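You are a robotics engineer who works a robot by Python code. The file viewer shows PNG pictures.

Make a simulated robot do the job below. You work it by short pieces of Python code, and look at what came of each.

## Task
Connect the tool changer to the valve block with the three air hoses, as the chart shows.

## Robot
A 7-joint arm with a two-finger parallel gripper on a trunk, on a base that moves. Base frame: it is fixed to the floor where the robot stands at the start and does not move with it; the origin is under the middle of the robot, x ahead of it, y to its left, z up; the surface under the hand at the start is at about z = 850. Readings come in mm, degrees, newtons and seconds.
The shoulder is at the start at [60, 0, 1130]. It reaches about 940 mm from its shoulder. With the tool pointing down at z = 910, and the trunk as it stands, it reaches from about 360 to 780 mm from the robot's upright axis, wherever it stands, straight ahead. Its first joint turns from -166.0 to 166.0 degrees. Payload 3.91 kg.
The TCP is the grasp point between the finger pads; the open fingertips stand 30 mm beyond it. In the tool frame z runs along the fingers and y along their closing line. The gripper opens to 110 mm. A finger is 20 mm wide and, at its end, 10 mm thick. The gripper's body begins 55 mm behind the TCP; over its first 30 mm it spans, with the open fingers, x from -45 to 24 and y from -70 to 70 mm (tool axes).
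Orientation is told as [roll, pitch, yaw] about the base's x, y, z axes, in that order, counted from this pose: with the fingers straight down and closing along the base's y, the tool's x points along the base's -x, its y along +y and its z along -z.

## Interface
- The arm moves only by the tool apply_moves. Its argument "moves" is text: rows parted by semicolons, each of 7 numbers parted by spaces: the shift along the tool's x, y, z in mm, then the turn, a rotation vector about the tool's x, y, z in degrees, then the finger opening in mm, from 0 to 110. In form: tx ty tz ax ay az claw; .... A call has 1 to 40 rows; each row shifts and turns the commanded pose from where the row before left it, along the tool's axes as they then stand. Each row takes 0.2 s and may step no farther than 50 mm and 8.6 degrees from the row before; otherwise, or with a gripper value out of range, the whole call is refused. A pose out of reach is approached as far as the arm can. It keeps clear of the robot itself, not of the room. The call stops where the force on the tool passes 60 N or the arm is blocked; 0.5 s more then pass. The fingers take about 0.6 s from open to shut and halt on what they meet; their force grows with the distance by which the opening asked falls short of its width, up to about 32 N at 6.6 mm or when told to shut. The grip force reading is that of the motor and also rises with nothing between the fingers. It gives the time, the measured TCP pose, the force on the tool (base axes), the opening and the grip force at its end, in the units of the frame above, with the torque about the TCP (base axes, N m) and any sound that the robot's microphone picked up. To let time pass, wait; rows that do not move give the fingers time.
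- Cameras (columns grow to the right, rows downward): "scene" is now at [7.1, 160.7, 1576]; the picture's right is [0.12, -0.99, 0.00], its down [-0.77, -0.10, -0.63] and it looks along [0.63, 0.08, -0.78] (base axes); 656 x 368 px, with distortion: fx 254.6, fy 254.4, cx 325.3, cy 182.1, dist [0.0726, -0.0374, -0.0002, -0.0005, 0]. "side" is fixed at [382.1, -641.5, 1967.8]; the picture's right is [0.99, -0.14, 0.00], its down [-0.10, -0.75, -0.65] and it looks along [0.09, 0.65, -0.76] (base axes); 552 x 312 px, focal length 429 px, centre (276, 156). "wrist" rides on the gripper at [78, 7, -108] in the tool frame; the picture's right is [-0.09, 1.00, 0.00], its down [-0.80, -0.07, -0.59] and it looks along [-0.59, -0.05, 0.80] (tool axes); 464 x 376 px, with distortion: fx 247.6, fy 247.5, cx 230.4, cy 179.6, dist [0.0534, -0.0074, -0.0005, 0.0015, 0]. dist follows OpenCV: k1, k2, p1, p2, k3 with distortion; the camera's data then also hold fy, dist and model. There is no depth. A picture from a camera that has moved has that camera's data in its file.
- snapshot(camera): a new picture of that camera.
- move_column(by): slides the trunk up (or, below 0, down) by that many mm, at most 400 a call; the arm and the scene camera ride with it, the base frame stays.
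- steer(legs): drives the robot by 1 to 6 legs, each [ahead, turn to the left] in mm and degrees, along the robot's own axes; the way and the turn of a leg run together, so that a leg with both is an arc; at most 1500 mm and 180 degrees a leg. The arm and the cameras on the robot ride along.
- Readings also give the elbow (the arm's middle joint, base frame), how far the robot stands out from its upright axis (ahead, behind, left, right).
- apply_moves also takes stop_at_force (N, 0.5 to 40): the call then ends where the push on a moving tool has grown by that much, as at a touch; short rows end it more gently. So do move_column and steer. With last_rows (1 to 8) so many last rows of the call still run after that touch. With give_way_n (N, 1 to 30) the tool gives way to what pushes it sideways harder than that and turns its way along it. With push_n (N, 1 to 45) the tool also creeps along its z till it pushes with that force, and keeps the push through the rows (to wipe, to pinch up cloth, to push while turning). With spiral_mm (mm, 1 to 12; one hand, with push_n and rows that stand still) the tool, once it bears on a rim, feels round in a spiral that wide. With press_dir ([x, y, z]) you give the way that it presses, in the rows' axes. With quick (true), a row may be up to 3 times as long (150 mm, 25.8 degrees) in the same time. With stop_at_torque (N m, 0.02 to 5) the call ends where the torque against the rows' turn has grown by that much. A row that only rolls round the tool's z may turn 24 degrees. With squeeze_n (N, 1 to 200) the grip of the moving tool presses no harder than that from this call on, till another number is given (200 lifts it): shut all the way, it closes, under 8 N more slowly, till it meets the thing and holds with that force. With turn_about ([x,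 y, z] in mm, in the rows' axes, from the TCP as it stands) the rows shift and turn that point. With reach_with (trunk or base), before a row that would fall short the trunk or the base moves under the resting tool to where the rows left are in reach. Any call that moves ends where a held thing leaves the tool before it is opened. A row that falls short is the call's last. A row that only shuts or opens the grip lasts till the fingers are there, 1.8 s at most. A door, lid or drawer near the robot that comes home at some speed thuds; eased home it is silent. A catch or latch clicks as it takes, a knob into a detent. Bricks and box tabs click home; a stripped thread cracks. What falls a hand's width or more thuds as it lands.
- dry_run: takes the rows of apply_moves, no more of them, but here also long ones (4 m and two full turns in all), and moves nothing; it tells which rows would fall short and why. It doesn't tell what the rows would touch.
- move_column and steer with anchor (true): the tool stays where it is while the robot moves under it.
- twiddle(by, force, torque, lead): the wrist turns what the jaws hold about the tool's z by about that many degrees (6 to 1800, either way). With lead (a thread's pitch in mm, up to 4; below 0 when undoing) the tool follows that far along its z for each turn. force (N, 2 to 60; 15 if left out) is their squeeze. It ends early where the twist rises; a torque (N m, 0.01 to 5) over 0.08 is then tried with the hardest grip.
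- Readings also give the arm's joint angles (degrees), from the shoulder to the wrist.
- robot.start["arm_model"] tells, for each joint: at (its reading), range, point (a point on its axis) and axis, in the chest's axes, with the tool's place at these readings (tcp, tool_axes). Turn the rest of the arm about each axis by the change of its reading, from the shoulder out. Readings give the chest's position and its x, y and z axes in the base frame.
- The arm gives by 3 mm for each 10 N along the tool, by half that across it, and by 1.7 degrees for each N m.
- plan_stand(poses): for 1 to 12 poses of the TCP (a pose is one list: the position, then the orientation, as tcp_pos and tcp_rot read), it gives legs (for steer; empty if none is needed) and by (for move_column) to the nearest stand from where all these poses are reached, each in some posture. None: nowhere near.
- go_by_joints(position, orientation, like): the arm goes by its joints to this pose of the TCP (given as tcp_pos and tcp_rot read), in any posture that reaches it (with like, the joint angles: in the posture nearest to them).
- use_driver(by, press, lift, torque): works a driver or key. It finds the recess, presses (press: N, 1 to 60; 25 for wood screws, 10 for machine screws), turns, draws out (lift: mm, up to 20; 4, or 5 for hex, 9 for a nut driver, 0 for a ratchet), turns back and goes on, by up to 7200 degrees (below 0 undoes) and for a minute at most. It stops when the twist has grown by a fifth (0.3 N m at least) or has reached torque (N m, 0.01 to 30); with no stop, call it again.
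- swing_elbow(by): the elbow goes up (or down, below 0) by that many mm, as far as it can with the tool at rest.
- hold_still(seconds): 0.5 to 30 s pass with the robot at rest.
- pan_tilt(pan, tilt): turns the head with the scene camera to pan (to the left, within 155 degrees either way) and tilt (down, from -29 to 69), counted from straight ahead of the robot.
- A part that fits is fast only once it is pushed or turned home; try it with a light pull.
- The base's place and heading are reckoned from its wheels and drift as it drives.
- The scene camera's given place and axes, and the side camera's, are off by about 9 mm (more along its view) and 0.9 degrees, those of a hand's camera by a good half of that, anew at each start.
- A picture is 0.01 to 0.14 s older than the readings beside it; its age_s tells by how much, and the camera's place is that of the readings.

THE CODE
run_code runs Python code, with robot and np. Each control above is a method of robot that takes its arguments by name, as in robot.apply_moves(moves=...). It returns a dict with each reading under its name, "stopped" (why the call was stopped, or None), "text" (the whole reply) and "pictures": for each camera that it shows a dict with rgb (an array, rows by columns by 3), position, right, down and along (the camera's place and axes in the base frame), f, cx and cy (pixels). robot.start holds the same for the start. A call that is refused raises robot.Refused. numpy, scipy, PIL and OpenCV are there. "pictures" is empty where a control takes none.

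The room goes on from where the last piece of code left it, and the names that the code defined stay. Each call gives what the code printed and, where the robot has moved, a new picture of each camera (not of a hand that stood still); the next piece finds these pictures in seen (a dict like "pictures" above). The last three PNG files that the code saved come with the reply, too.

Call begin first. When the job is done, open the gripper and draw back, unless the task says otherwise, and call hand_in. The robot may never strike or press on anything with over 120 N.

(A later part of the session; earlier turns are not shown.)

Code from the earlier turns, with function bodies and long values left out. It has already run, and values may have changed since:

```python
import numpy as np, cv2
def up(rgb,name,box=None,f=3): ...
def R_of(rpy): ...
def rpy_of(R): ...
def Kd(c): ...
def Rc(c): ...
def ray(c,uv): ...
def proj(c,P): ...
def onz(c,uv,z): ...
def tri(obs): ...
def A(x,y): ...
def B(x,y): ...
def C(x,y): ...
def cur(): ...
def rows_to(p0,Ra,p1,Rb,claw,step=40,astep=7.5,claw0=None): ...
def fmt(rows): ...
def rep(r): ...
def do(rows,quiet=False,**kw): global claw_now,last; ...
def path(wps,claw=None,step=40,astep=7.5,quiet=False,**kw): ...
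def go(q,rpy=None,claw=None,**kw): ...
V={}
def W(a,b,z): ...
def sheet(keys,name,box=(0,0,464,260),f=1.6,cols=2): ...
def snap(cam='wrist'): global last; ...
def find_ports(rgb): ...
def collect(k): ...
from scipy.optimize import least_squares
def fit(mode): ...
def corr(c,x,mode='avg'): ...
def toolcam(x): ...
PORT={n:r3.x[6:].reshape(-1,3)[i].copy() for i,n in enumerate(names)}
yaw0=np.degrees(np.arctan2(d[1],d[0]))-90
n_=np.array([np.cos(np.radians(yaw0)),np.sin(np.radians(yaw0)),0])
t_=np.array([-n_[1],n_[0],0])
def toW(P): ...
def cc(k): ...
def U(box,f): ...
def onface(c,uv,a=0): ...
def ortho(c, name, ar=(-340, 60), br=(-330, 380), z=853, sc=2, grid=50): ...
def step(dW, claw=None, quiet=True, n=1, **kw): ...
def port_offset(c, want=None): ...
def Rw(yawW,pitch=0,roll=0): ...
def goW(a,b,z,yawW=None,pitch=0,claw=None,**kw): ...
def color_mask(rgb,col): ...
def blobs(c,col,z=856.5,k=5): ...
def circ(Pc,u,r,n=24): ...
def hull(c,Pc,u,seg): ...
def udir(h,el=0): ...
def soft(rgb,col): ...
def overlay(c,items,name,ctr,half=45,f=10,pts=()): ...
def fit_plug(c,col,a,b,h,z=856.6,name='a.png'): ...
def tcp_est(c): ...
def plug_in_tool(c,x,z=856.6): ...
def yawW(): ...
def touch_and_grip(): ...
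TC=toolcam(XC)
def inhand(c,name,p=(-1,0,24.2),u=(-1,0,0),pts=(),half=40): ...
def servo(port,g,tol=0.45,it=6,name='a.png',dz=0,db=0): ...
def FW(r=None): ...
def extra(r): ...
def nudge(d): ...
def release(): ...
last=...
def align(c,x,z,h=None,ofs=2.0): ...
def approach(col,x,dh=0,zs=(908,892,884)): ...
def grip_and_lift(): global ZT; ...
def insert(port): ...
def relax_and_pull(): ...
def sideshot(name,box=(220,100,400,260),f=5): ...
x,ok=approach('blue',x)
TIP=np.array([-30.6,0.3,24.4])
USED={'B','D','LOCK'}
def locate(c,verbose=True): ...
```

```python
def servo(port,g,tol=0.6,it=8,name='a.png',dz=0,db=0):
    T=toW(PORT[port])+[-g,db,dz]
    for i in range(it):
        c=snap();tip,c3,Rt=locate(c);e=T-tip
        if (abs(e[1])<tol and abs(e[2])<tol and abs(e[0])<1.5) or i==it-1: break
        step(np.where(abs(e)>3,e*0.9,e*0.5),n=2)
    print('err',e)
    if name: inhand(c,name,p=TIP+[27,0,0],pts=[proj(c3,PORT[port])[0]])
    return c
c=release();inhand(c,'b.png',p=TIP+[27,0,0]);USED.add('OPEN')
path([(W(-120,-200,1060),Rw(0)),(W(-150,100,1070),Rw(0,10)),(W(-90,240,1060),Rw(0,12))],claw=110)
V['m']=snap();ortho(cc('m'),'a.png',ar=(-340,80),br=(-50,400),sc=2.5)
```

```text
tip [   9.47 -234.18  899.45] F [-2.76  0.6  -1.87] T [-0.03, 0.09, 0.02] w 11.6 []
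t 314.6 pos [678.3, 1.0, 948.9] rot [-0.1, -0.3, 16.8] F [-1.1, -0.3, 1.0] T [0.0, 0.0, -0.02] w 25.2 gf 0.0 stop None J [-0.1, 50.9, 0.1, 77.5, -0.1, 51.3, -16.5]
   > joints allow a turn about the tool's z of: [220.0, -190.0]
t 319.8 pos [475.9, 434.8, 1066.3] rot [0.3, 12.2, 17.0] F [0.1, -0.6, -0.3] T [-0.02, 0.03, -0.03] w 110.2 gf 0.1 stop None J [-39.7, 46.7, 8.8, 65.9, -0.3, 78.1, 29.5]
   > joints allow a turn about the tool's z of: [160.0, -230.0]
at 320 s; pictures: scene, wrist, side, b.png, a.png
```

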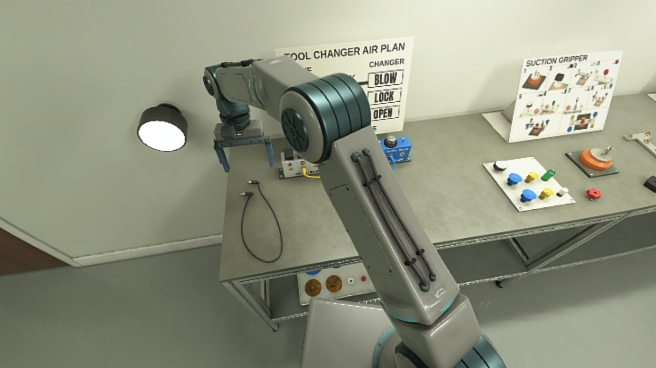

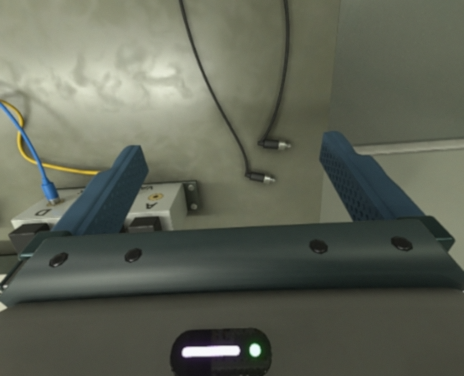

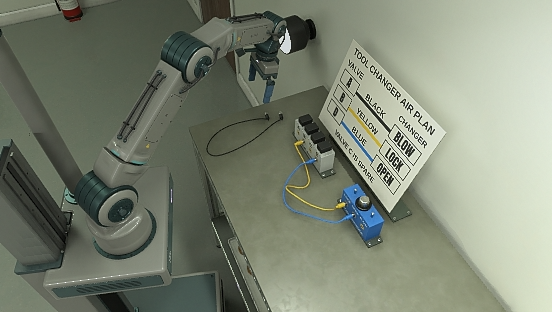

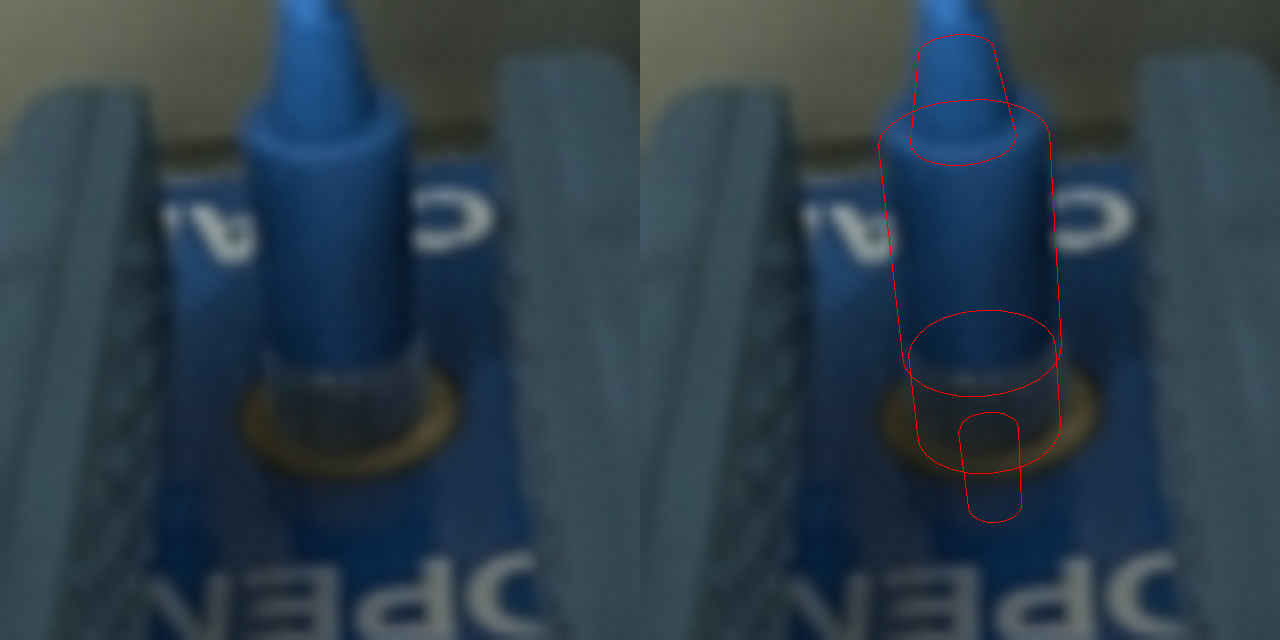

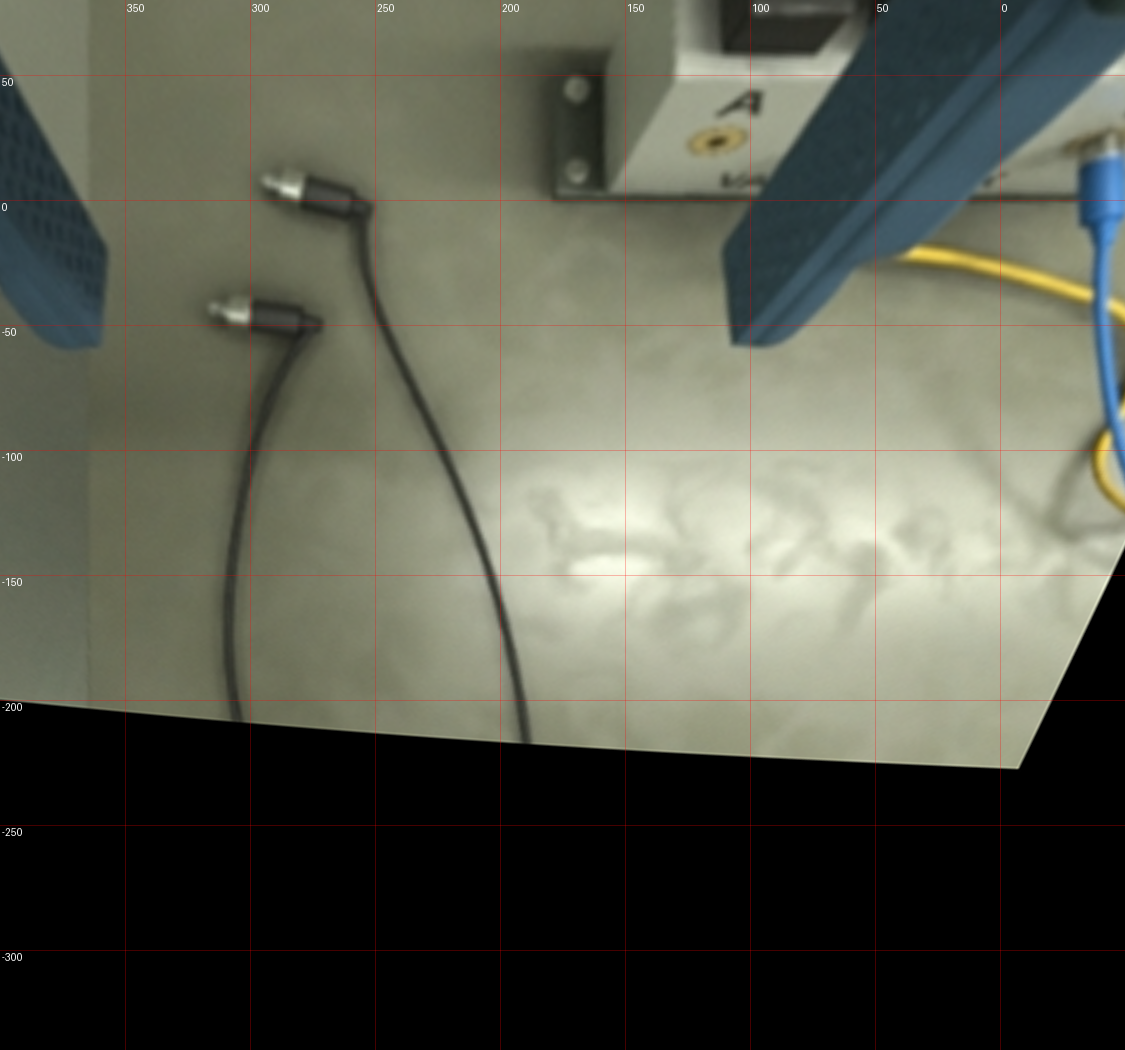

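```python
p,R=cur()
rows=rows_to(p,R,W(1,269,960),Rw(75),30)+rows_to(W(1,269,960),Rw(75),W(1,269,878),Rw(75),30)
print(robot.dry_run(moves=fmt(rows))['text'])
go(W(-20,265,1000),Rw(40),claw=30)
goW(0,268,925,75,claw=30,step=25)
c=snap();x=fit_plug(c,'black',1,269,75)
```

```text
every row is in reach
t 321.4 pos [536.0, 482.3, 995.7] rot [-0.1, -0.1, 56.8] F [-0.5, -0.4, -0.9] T [0.0, 0.01, -0.01] w 30.1 gf 0.1 stop None J [-39.3, 58.2, 13.5, 55.5, -12.5, 67.5, -5.4]
   > joints allow a turn about the tool's z of: [200.0, -180.0]
t 322.8 pos [553.7, 489.5, 924.1] rot [0.3, 0.3, 91.8] F [0.0, -0.1, -0.6] T [0.03, -0.03, -0.05] w 30.1 gf 0.1 stop None J [-37.3, 68.1, 19.2, 48.4, -19.4, 66.4, -38.9]
   > joints allow a turn about the tool's z of: [230.0, -140.0]
  W [ -0.4  268.17 924.1 ]
plug [ -1.16 267.61  73.11] score 436
at 323 s; pictures: scene, wrist, side, a.png
```

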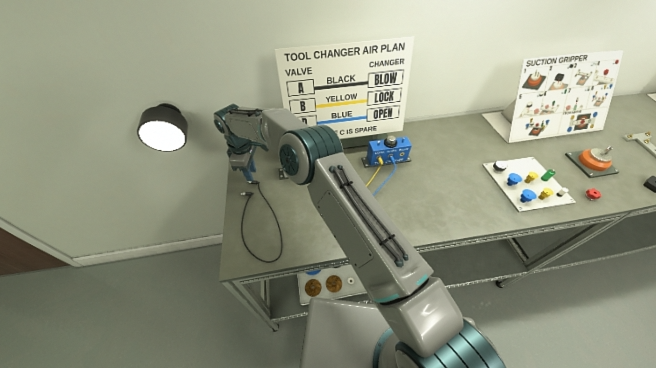

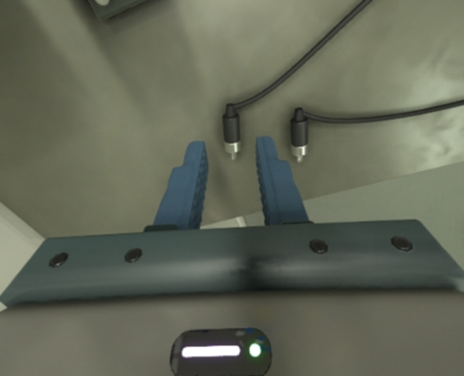

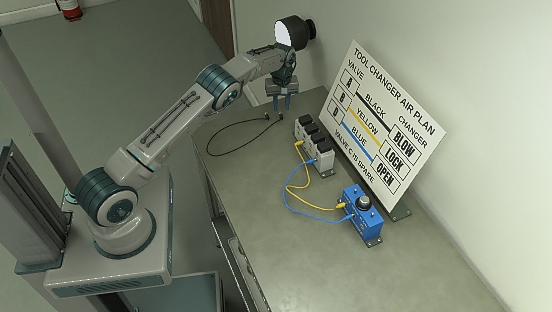

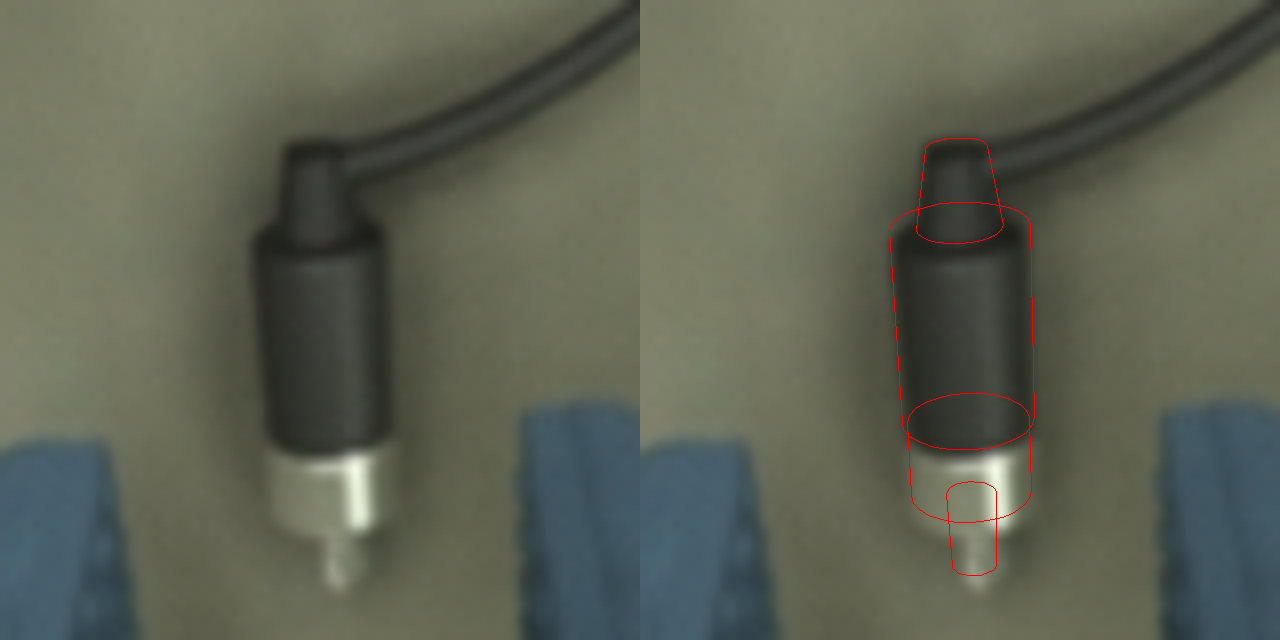

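```python
def approach_black(x,ofs=0.5,dh=0):
    x=np.array(x,float)
    for z in (908,892,884):
        c=snap();x2=fit_plug(c,'black',*x,name=None)
        if np.linalg.norm(x2[:2]-x[:2])<3 and abs(x2[2]-x[2])<6: x=(x+x2)/2
        r=align(c,x,z,x[2]+dh,ofs=ofs)
        if r['stopped']: return x,False
    c=snap();d=plug_in_tool(c,x);print('in tool',d)
    overlay(cc(c),[(W(x[0],x[1],856.6),udir(x[2]))],'a.png',(231,155),half=45,f=7)
    return x,True
x,ok=approach_black(x)
```

```text
plug [ -1.18 267.6   73.27] score 443
   move [ -1.39  -1.06 -16.52] yaw 75.0 -> 73.2
plug [ -0.29 266.84  72.6 ] score 590
   move [ -1.33  -0.13 -15.64] yaw 73.2 -> 72.9
plug [ -1.21 267.77  70.84] score 700
   move [ 1.22 -0.88 -8.87] yaw 72.8 -> 71.9
in tool [-0.64  0.44 28.15]
at 327 s; pictures: scene, wrist, side, a.png
```

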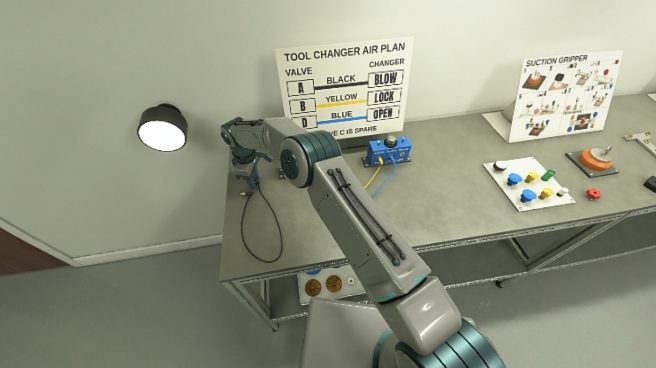

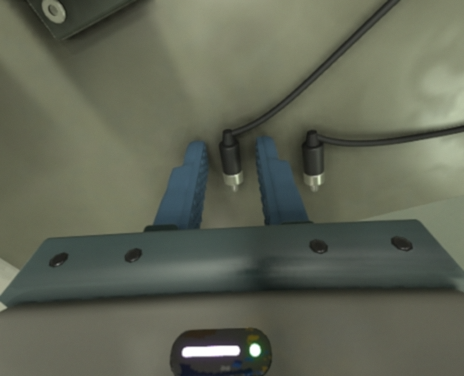

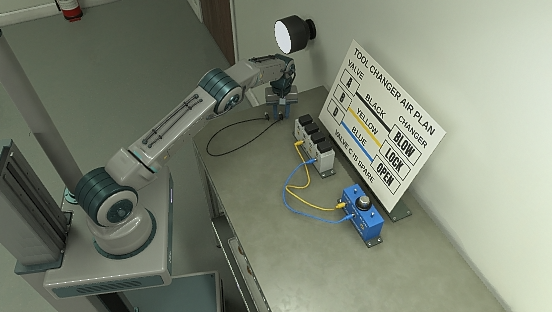

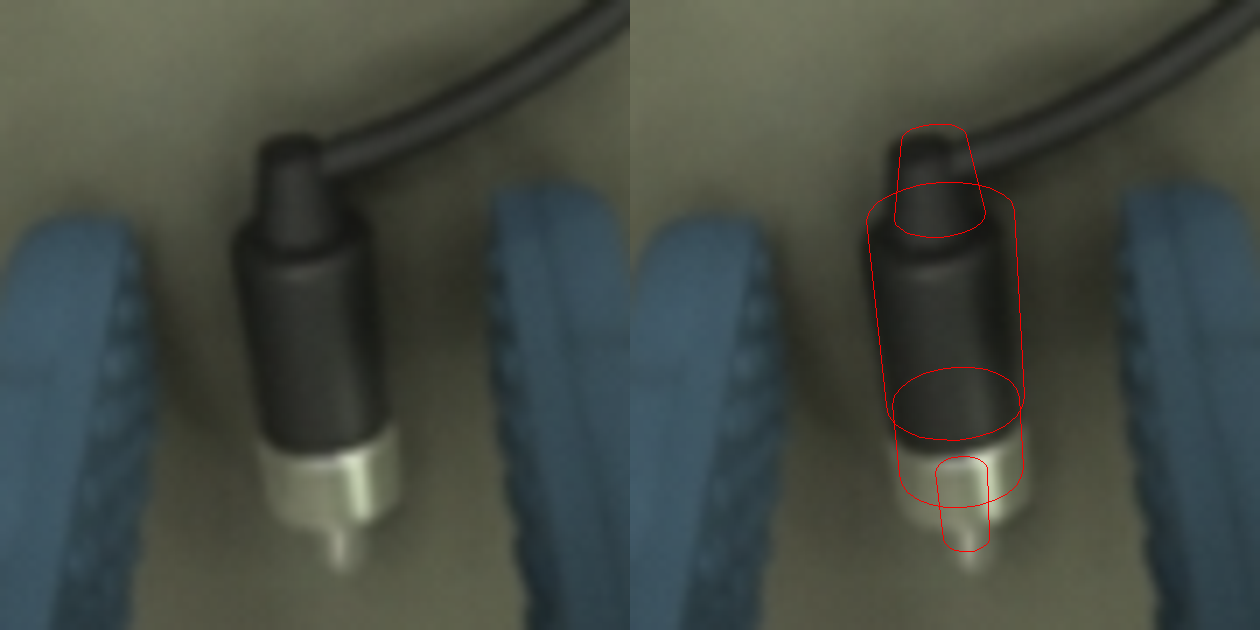

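```python
do([[-1,0,0,0,0,0,30]],quiet=True)
c=grip_and_lift();print(ZT)
```

```text
t 329.2 pos [553.9, 488.3, 880.6] rot [0.1, -0.6, 88.8] F [-0.9, 0.5, 1.8] T [-0.02, -0.02, 0.0] w 30.1 gf 0.1 stop stopped in row 8: the force on the tool changed by as much as was asked; the commanded pose now lies on the row's line, as far along as the tool got J [-37.4, 71.3, 18.2, 49.2, -19.2, 61.6, -36.0]
   > joints allow a turn about the tool's z of: [230.0, -150.0]
   > stopped in row 8: the force on the tool changed by as much as was asked; the commanded pose now lies on the row's line, as far along as the tool got
z [ -0.53 267.67 881.2 ]
t 332.5 pos [552.5, 489.7, 880.4] rot [0.0, -0.2, 88.9] F [0.0, 0.5, 0.7] T [-0.03, -0.02, 0.0] w 11.5 gf 31.8 stop None J [-37.6, 71.3, 18.0, 49.2, -19.3, 61.7, -35.8]
   > mean force: [0.41, -0.34, 0.27]
   > joints allow a turn about the tool's z of: [230.0, -150.0]
t 333.5 pos [553.4, 489.8, 909.8] rot [0.0, -0.2, 88.8] F [0.3, -0.6, 0.4] T [-0.01, -0.02, -0.01] w 11.5 gf 32.0 stop None J [-37.5, 68.6, 18.3, 49.6, -18.9, 64.0, -35.9]
   > joints allow a turn about the tool's z of: [230.0, -150.0]
24.59591868181394
at 333 s; pictures: scene, wrist, side, b.png
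```

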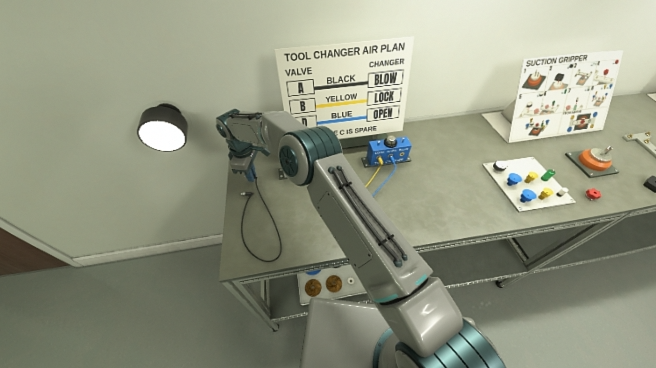

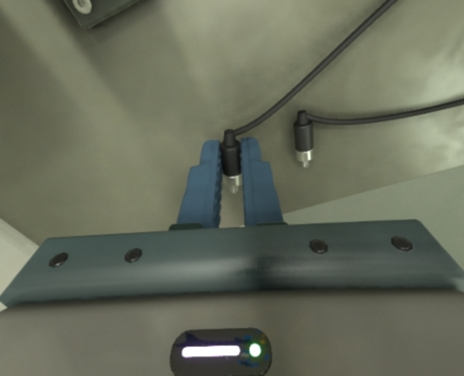

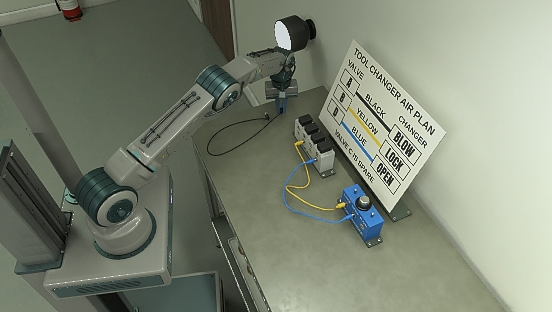

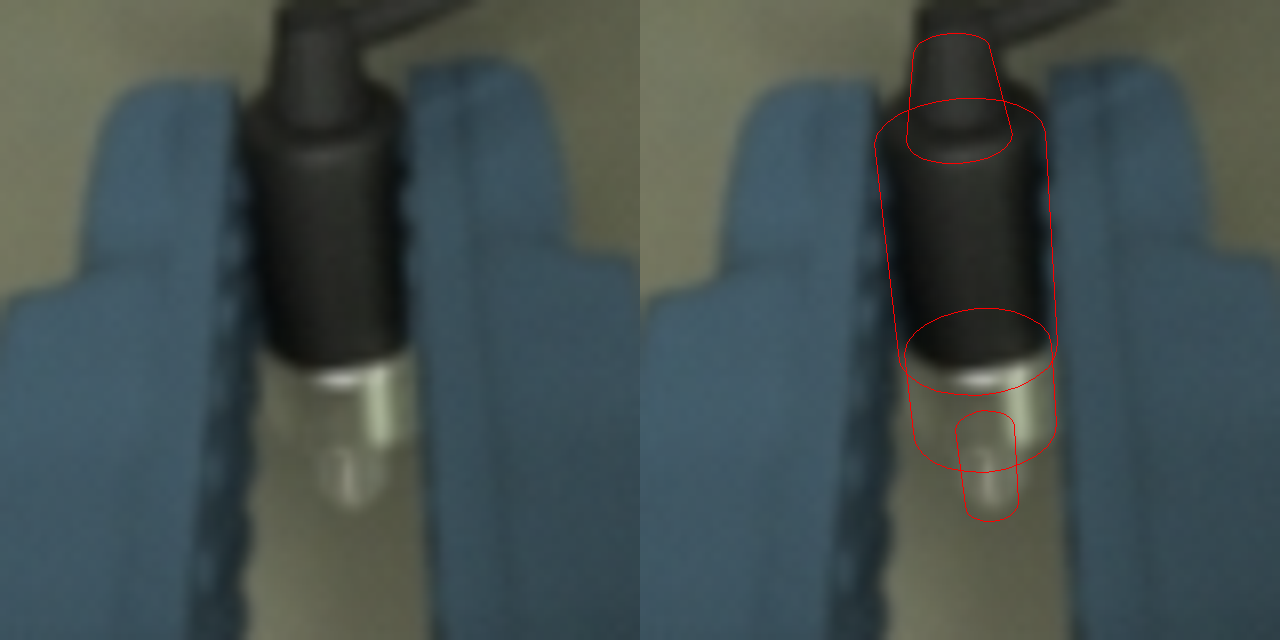

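```python
fit_plug(V['m'],'black',1,269,75,name='c.png')
TIP=np.array([-28.8,0.3,24.4])
r=path([(W(-30,255,960),Rw(60)),(W(-110,140,990),Rw(10)),(W(-190,-20,990),Rw(-30)),(W(-220,-150,985),Rw(-45))],step=14,astep=6)
sideshot('a.png',(180,80,400,260),4)
r=path([(W(-205,-270,975),Rw(-45)),(W(-170,-335,960),Rw(-35))],step=10,astep=6,stop_at_force=4)
sideshot('b.png',(180,80,400,260),4)
```

```text
plug [ -2.21 267.9   71.38] score 113
t 341.6 pos [459.4, 24.3, 986.3] rot [-0.2, -0.2, -28.7] F [-0.3, 0.2, -0.1] T [-0.01, -0.02, 0.0] w 11.5 gf 31.7 stop None J [-12.3, 23.0, -10.1, 125.2, 6.9, 32.3, 25.8]
   > joints allow a turn about the tool's z of: [200.0, -260.0]
t 350.4 pos [568.2, -136.6, 958.1] rot [0.1, 0.2, -18.0] F [0.0, 0.3, 0.2] T [0.01, 0.02, -0.01] w 11.5 gf 31.7 stop None J [10.2, 39.1, -6.6, 100.0, 6.4, 41.5, -2.2]
   > joints allow a turn about the tool's z of: [220.0, -220.0]
at 350 s; pictures: scene, wrist, side, c.png, a.png, b.png
```

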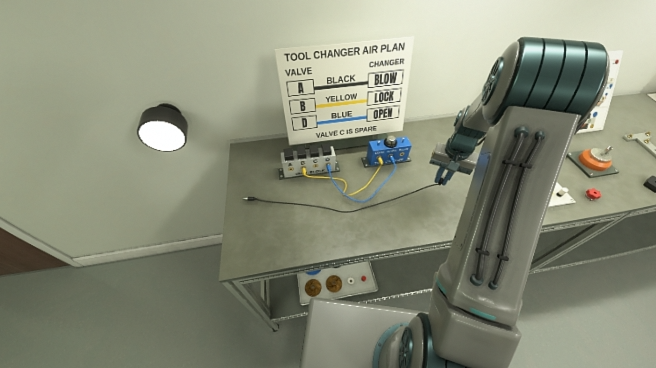

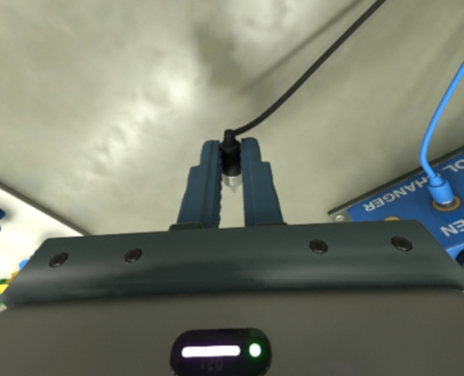

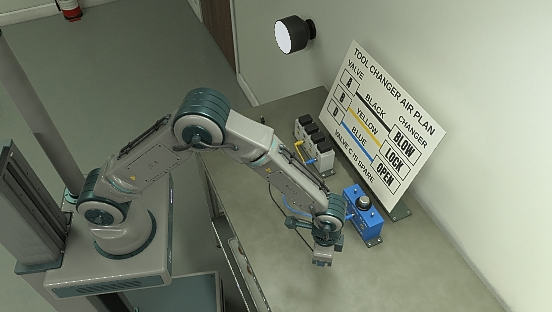

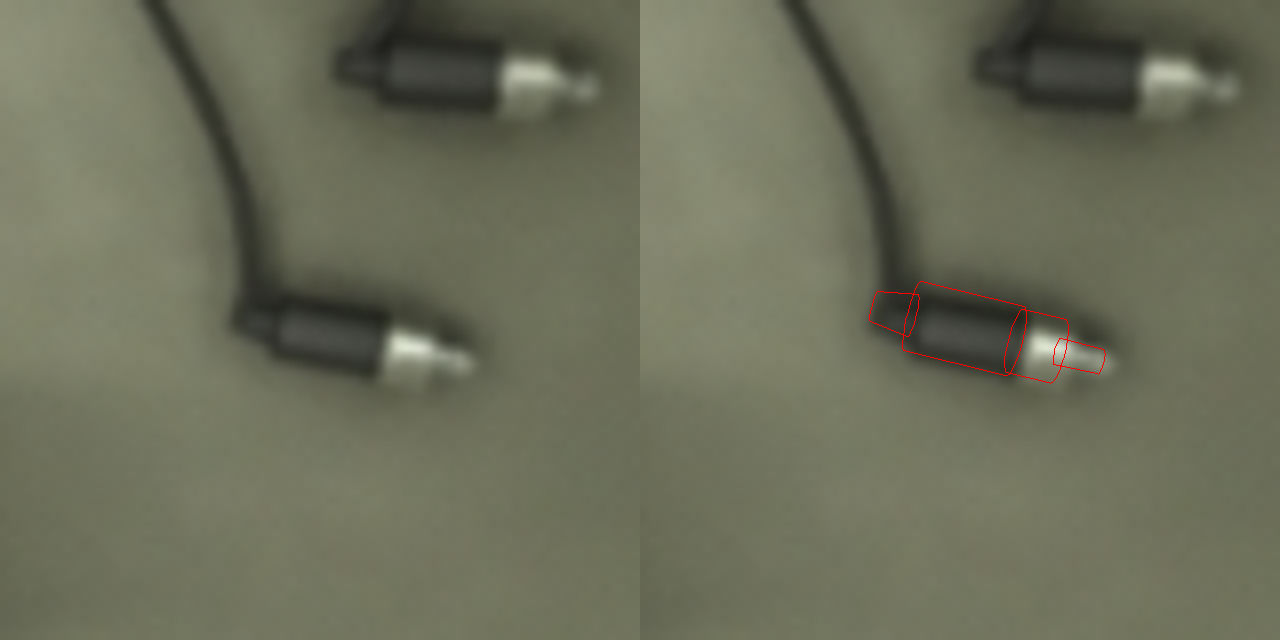

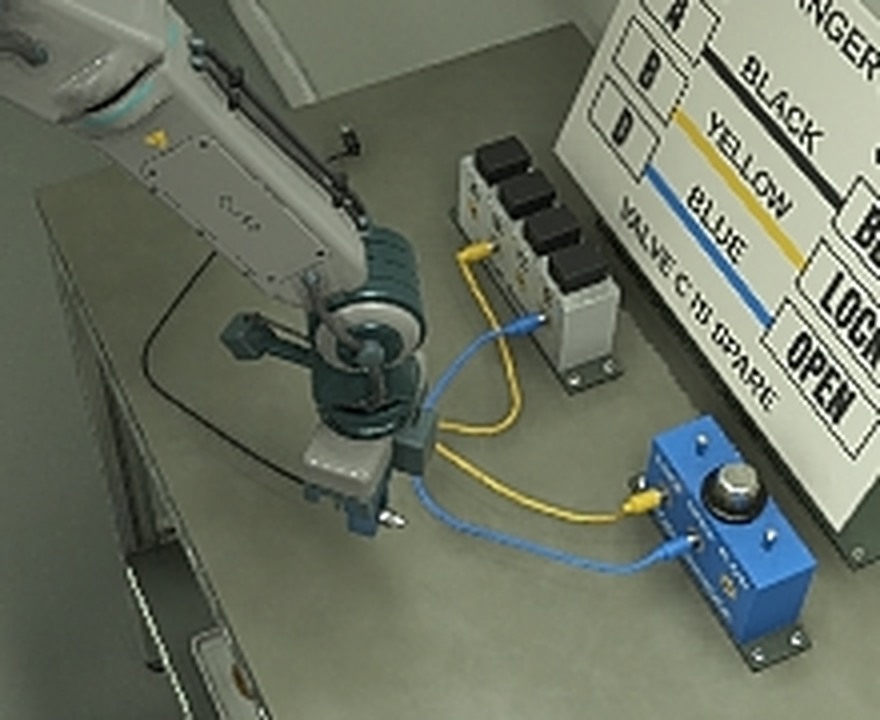

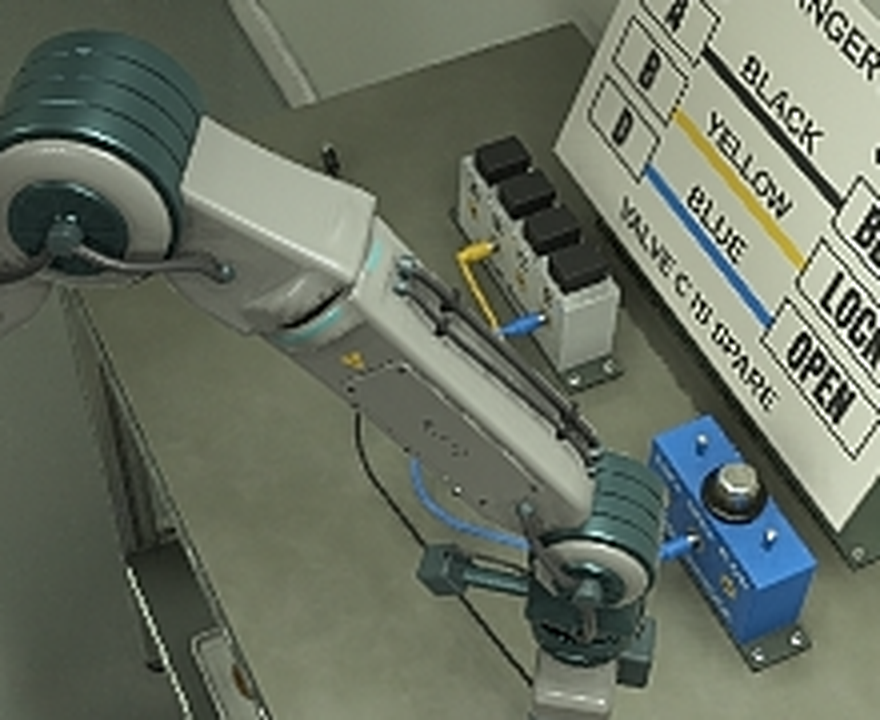

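```python
r=path([(W(-100,-305,935),Rw(-5)),(W(-46,-278,925),Rw(0))],step=10,astep=5)
c=servo('BLOW',9)
```

```text
t 353.9 pos [668.2, -44.0, 923.8] rot [0.2, -0.2, 16.8] F [-0.5, 0.8, 0.2] T [-0.01, 0.01, 0.0] w 11.5 gf 31.7 stop None J [5.5, 52.1, 2.0, 79.8, -1.9, 48.0, -19.8]
   > joints allow a turn about the tool's z of: [230.0, -180.0]
ports ['BLOW'] shift [-0.45  0.03 -0.42] res [-0.   -0.03] tip [ -16.17 -275.61  899.27] rot [ 0.14 -0.18  0.07]
ports ['BLOW'] shift [ 0.03  1.09 -0.01] res [ 0.06 -0.  ] tip [ -10.8  -278.6   901.79] rot [ 0.15 -0.16  0.07]
ports ['BLOW'] shift [-0.61  0.02 -0.53] res [-0.   -0.04] tip [ -10.34 -277.71  899.78] rot [ 0.16 -0.22  0.05]
err [ 1.12 -0.47  0.06]
at 355 s; pictures: scene, wrist, side, a.png
```

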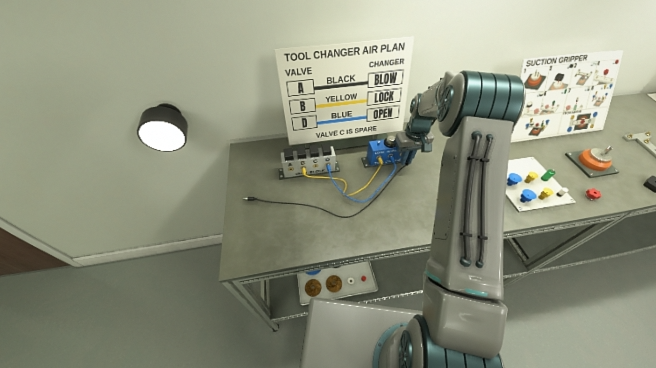

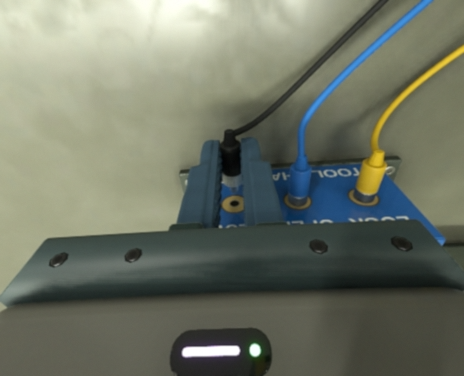

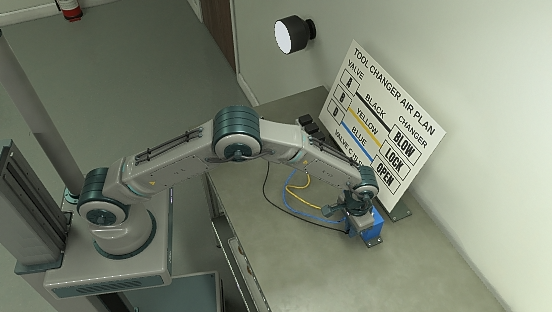

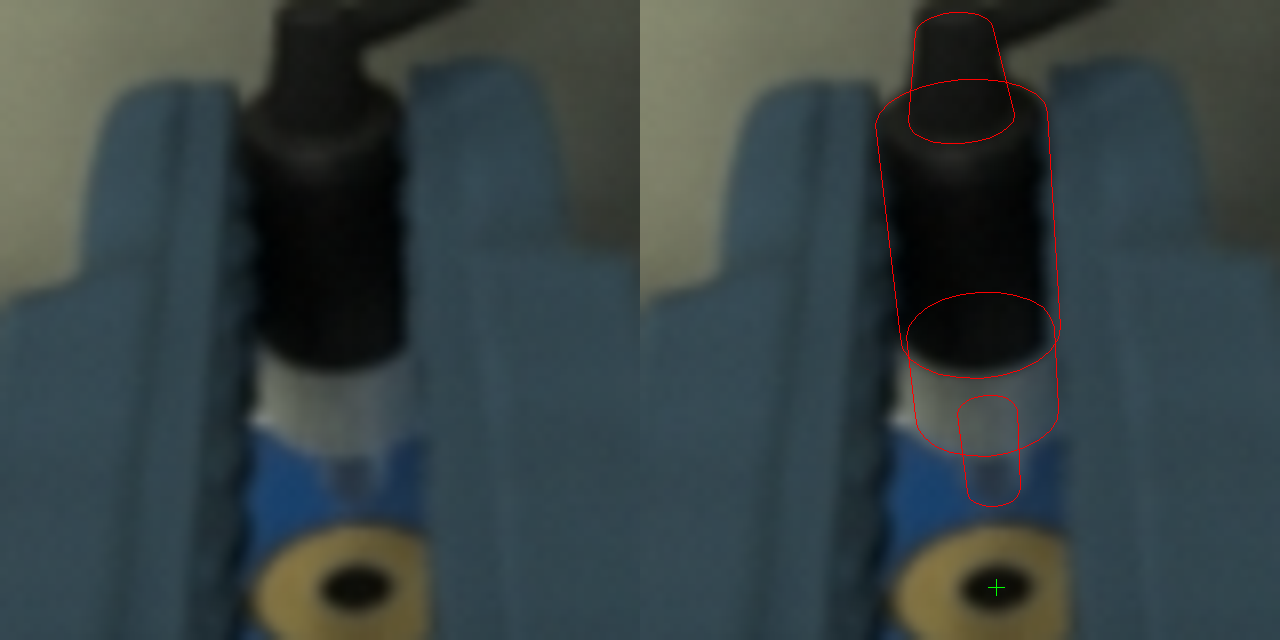

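```python
def insert(port,g=3):
    c=servo(port,g,name='a.png')
    r=step((g+7,0,0),n=int(g+7),quiet=True,stop_at_force=6)
    c=snap();tip,c3,Rt=locate(c)
    if tip[0]<1.8: 
        inhand(c,'b.png',p=TIP+[27,0,0],pts=[proj(c3,PORT[port])[0]]);print('NOT IN');return False
    snapd=False;after=0
    for i in range(20):
        tip,F,c=nudge((1,0,0))
        if any('snap' in l for l in extra(last)): snapd=True
        if snapd: after+=1
        if F[0]<-20 or abs(F[1])>10 or abs(F[2])>10 or (after>=3 and F[0]<-14.5): break
    tip,c3,Rt=locate(c);inhand(c,'b.png',p=TIP+[27,0,0],pts=[proj(c3,PORT[port])[0]])
    print('snap heard',snapd)
    return snapd
if insert('BLOW',8): relax_and_pull()
```

```text
ports ['BLOW'] shift [-0.61  0.03 -0.54] res [-0.   -0.04] tip [ -10.34 -277.71  899.78] rot [ 0.16 -0.22  0.05]
ports ['BLOW'] shift [-0.73  0.04 -0.63] res [-0.   -0.05] tip [  -8.52 -277.84  898.96] rot [ 0.13 -0.19  0.  ]
ports ['BLOW'] shift [-0.75  0.03 -0.66] res [-0.   -0.05] tip [  -8.58 -277.74  899.01] rot [ 0.13 -0.2   0.  ]
ports ['BLOW'] shift [-0.13  0.3  -0.13] res [ 0.02 -0.01] tip [  -9.25 -277.77  900.73] rot [ 0.13 -0.19  0.07]
ports ['BLOW'] shift [0.03 0.41 0.  ] res [ 0.02 -0.  ] tip [  -7.71 -277.92  899.98] rot [ 0.18 -0.15  0.03]
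err [-0.51 -0.27 -0.14]
t 361.4 pos [688.9, -41.5, 924.2] rot [0.1, 0.2, 16.7] F [-0.9, -2.4, -0.1] T [0.01, 0.02, -0.04] w 11.5 gf 31.8 stop stopped in row 15: the force on the tool changed by as much as was asked; the commanded pose now lies on the row's line, as far along as the tool got J [4.8, 55.2, 1.9, 73.2, -2.0, 51.9, -19.3]
   > joints allow a turn about the tool's z of: [220.0, -180.0]
   > stopped in row 15: the force on the tool changed by as much as was asked; the commanded pose now lies on the row's line, as far along as the tool got
ports [] shift [0. 0. 0.] res [] tip [   5.02 -278.86  899.11] rot [ 0.1   0.22 -0.01]
tip [   5.5  -278.57  899.81] F [-2.51  0.35 -1.92] T [-0.02, 0.12, -0.02] w 11.5 []
tip [   4.71 -278.79  899.73] F [-5.09  1.02 -1.24] T [0.01, 0.15, 0.03] w 11.5 []
tip [   4.89 -278.14  898.82] F [-6.89 -0.37 -2.45] T [-0.11, 0.22, 0.0] w 11.5 []
tip [   5.64 -278.89  899.65] F [-9.41 -0.24 -0.92] T [-0.08, 0.25, 0.02] w 11.5 []
tip [   6.24 -279.34  899.02] F [-10.68   0.    -0.38] T [-0.07, 0.28, 0.02] w 11.5 []
tip [   6.42 -279.25  898.99] F [-11.69   0.43  -0.54] T [-0.06, 0.28, 0.03] w 11.5 []
tip [   8.62 -278.94  899.36] F [-9.4   0.19  0.74] T [-0.06, 0.17, 0.02] w 11.5 []
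tip [   9.78 -278.48  899.61] F [-8.64  0.35 -1.1 ] T [-0.05, 0.28, 0.04] w 11.5 ['heard: snap']
tip [  10.86 -278.    899.41] F [-10.64   0.72  -0.94] T [-0.03, 0.24, -0.02] w 11.5 []
tip [  10.86 -278.01  899.41] F [-11.17   0.34  -0.76] T [-0.04, 0.25, 0.01] w 11.5 []
tip [  11.21 -278.53  898.85] F [-12.5    1.97  -1.09] T [-0.03, 0.28, 0.08] w 11.5 []
tip [  10.27 -278.32  899.29] F [-14.41   1.57  -2.87] T [-0.06, 0.34, 0.03] w 11.5 []
tip [  10.29 -278.35  899.25] F [-16.82   3.24  -0.41] T [-0.03, 0.4, 0.06] w 11.5 []
ports [] shift [0. 0. 0.] res [] tip [  10.29 -278.35  899.25] rot [0.25 0.82 0.13]
snap heard True
tip [  10.66 -278.49  898.76] F [-12.22   2.24  -0.95] T [-0.03, 0.28, 0.03] w 11.5 []
tip [  10.3  -278.45  899.19] F [-9.79  1.61 -0.55] T [-0.04, 0.18, 0.01] w 11.5 []
tip [  10.17 -279.18  898.65] F [-6.85  0.84 -1.1 ] T [-0.02, 0.18, 0.02] w 11.5 []
tip [  10.58 -278.24  898.86] F [-4.88  0.31 -1.21] T [0.0, 0.14, 0.0] w 11.5 []
tip [  10.86 -277.91  898.65] F [-2.92  0.23 -1.51] T [-0.02, 0.1, -0.02] w 11.5 []
tip [  10.61 -278.93  899.45] F [ 1.53 -0.62 -4.63] T [-0.02, 0.05, -0.04] w 11.5 []
tip [  10.62 -278.93  899.45] F [ 2.26 -0.92 -4.91] T [-0.01, 0.04, -0.04] w 11.5 []
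at 379 s; pictures: scene, wrist, side, a.png, b.png
```

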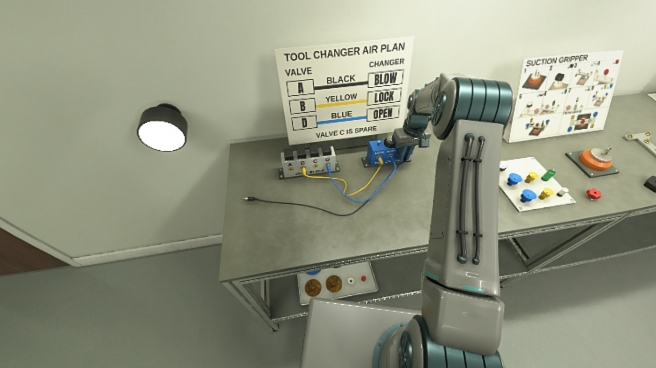

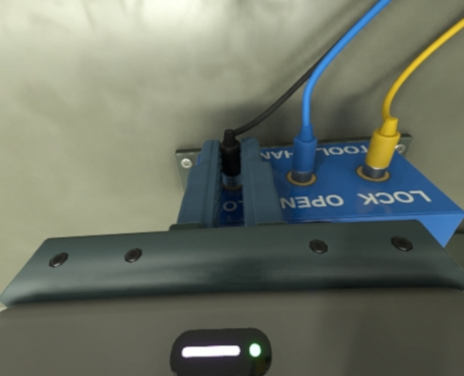

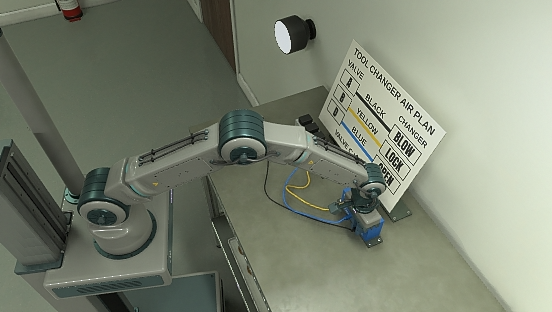

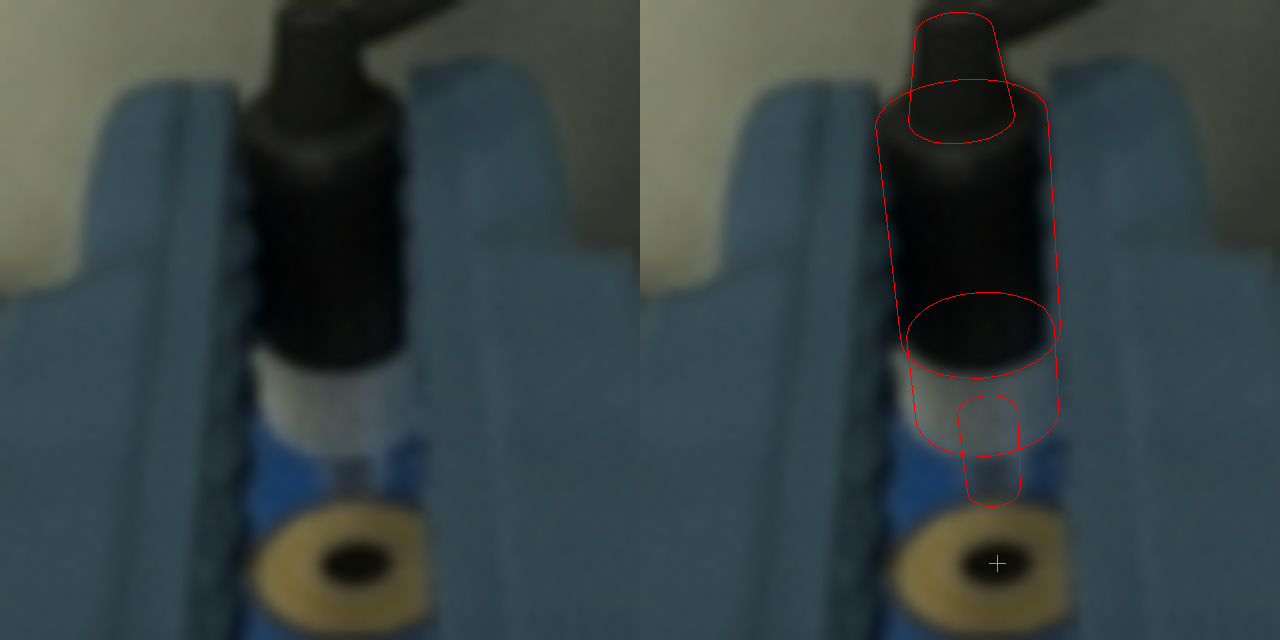

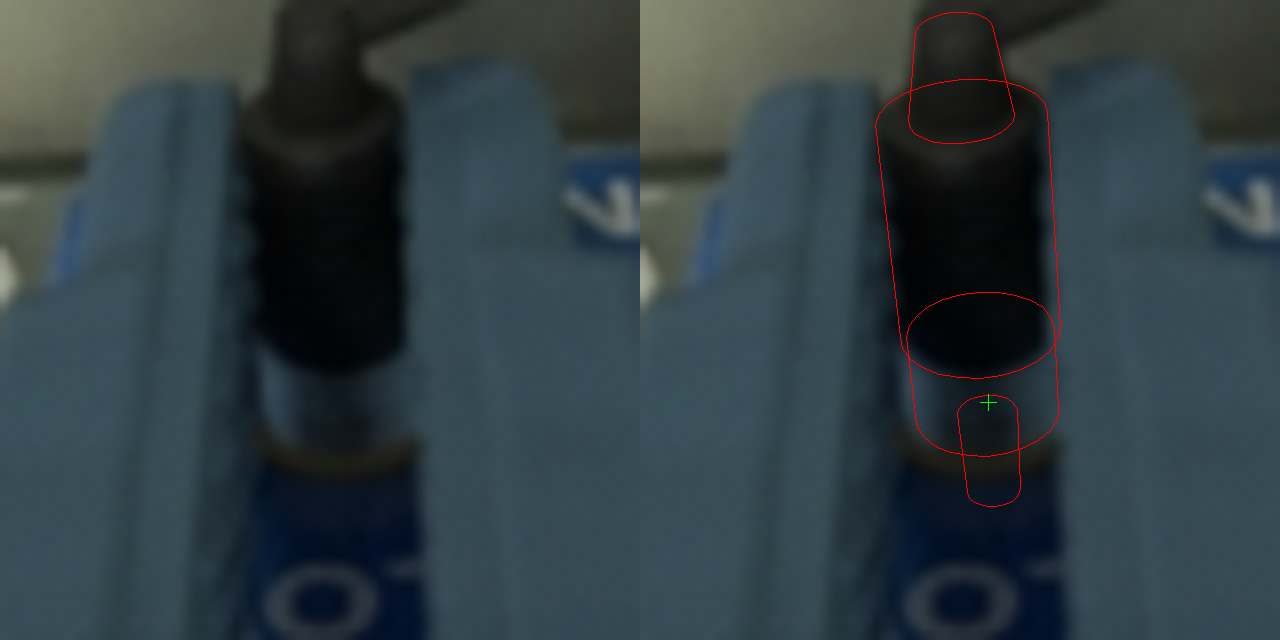

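```python
nudge((0,0,-0.8))
c=release();inhand(c,'b.png',p=TIP+[27,0,0]);USED.add('BLOW')
path([(W(-120,-230,1050),Rw(0)),(W(-170,60,1060),Rw(0,10)),(W(-110,220,1040),Rw(0,12))],claw=110)
V['m']=snap();ortho(cc('m'),'a.png',ar=(-240,60),br=(-50,400),sc=2.5)
```

```text
tip [  10.65 -278.93  899.48] F [ 2.61 -0.56 -4.96] T [-0.02, 0.06, -0.04] w 11.5 []
tip [  10.51 -278.88  898.51] F [-3.43  0.92 -1.82] T [-0.01, 0.13, -0.01] w 11.5 []
t 383.5 pos [690.9, -39.5, 951.0] rot [0.0, -0.3, 16.9] F [-0.3, 0.1, 0.1] T [-0.02, 0.02, -0.03] w 25.7 gf 0.1 stop None J [4.8, 53.0, 2.1, 72.7, -1.9, 54.0, -19.3]
   > joints allow a turn about the tool's z of: [220.0, -180.0]
t 388.3 pos [463.1, 412.9, 1037.4] rot [-0.3, 12.1, 16.6] F [0.0, 0.0, 0.6] T [-0.01, -0.02, 0.03] w 109.9 gf 0.2 stop None J [-37.5, 44.6, 10.5, 75.0, -1.7, 71.6, 29.8]
   > joints allow a turn about the tool's z of: [170.0, -230.0]
at 388 s; pictures: scene, wrist, side, b.png, a.png
```

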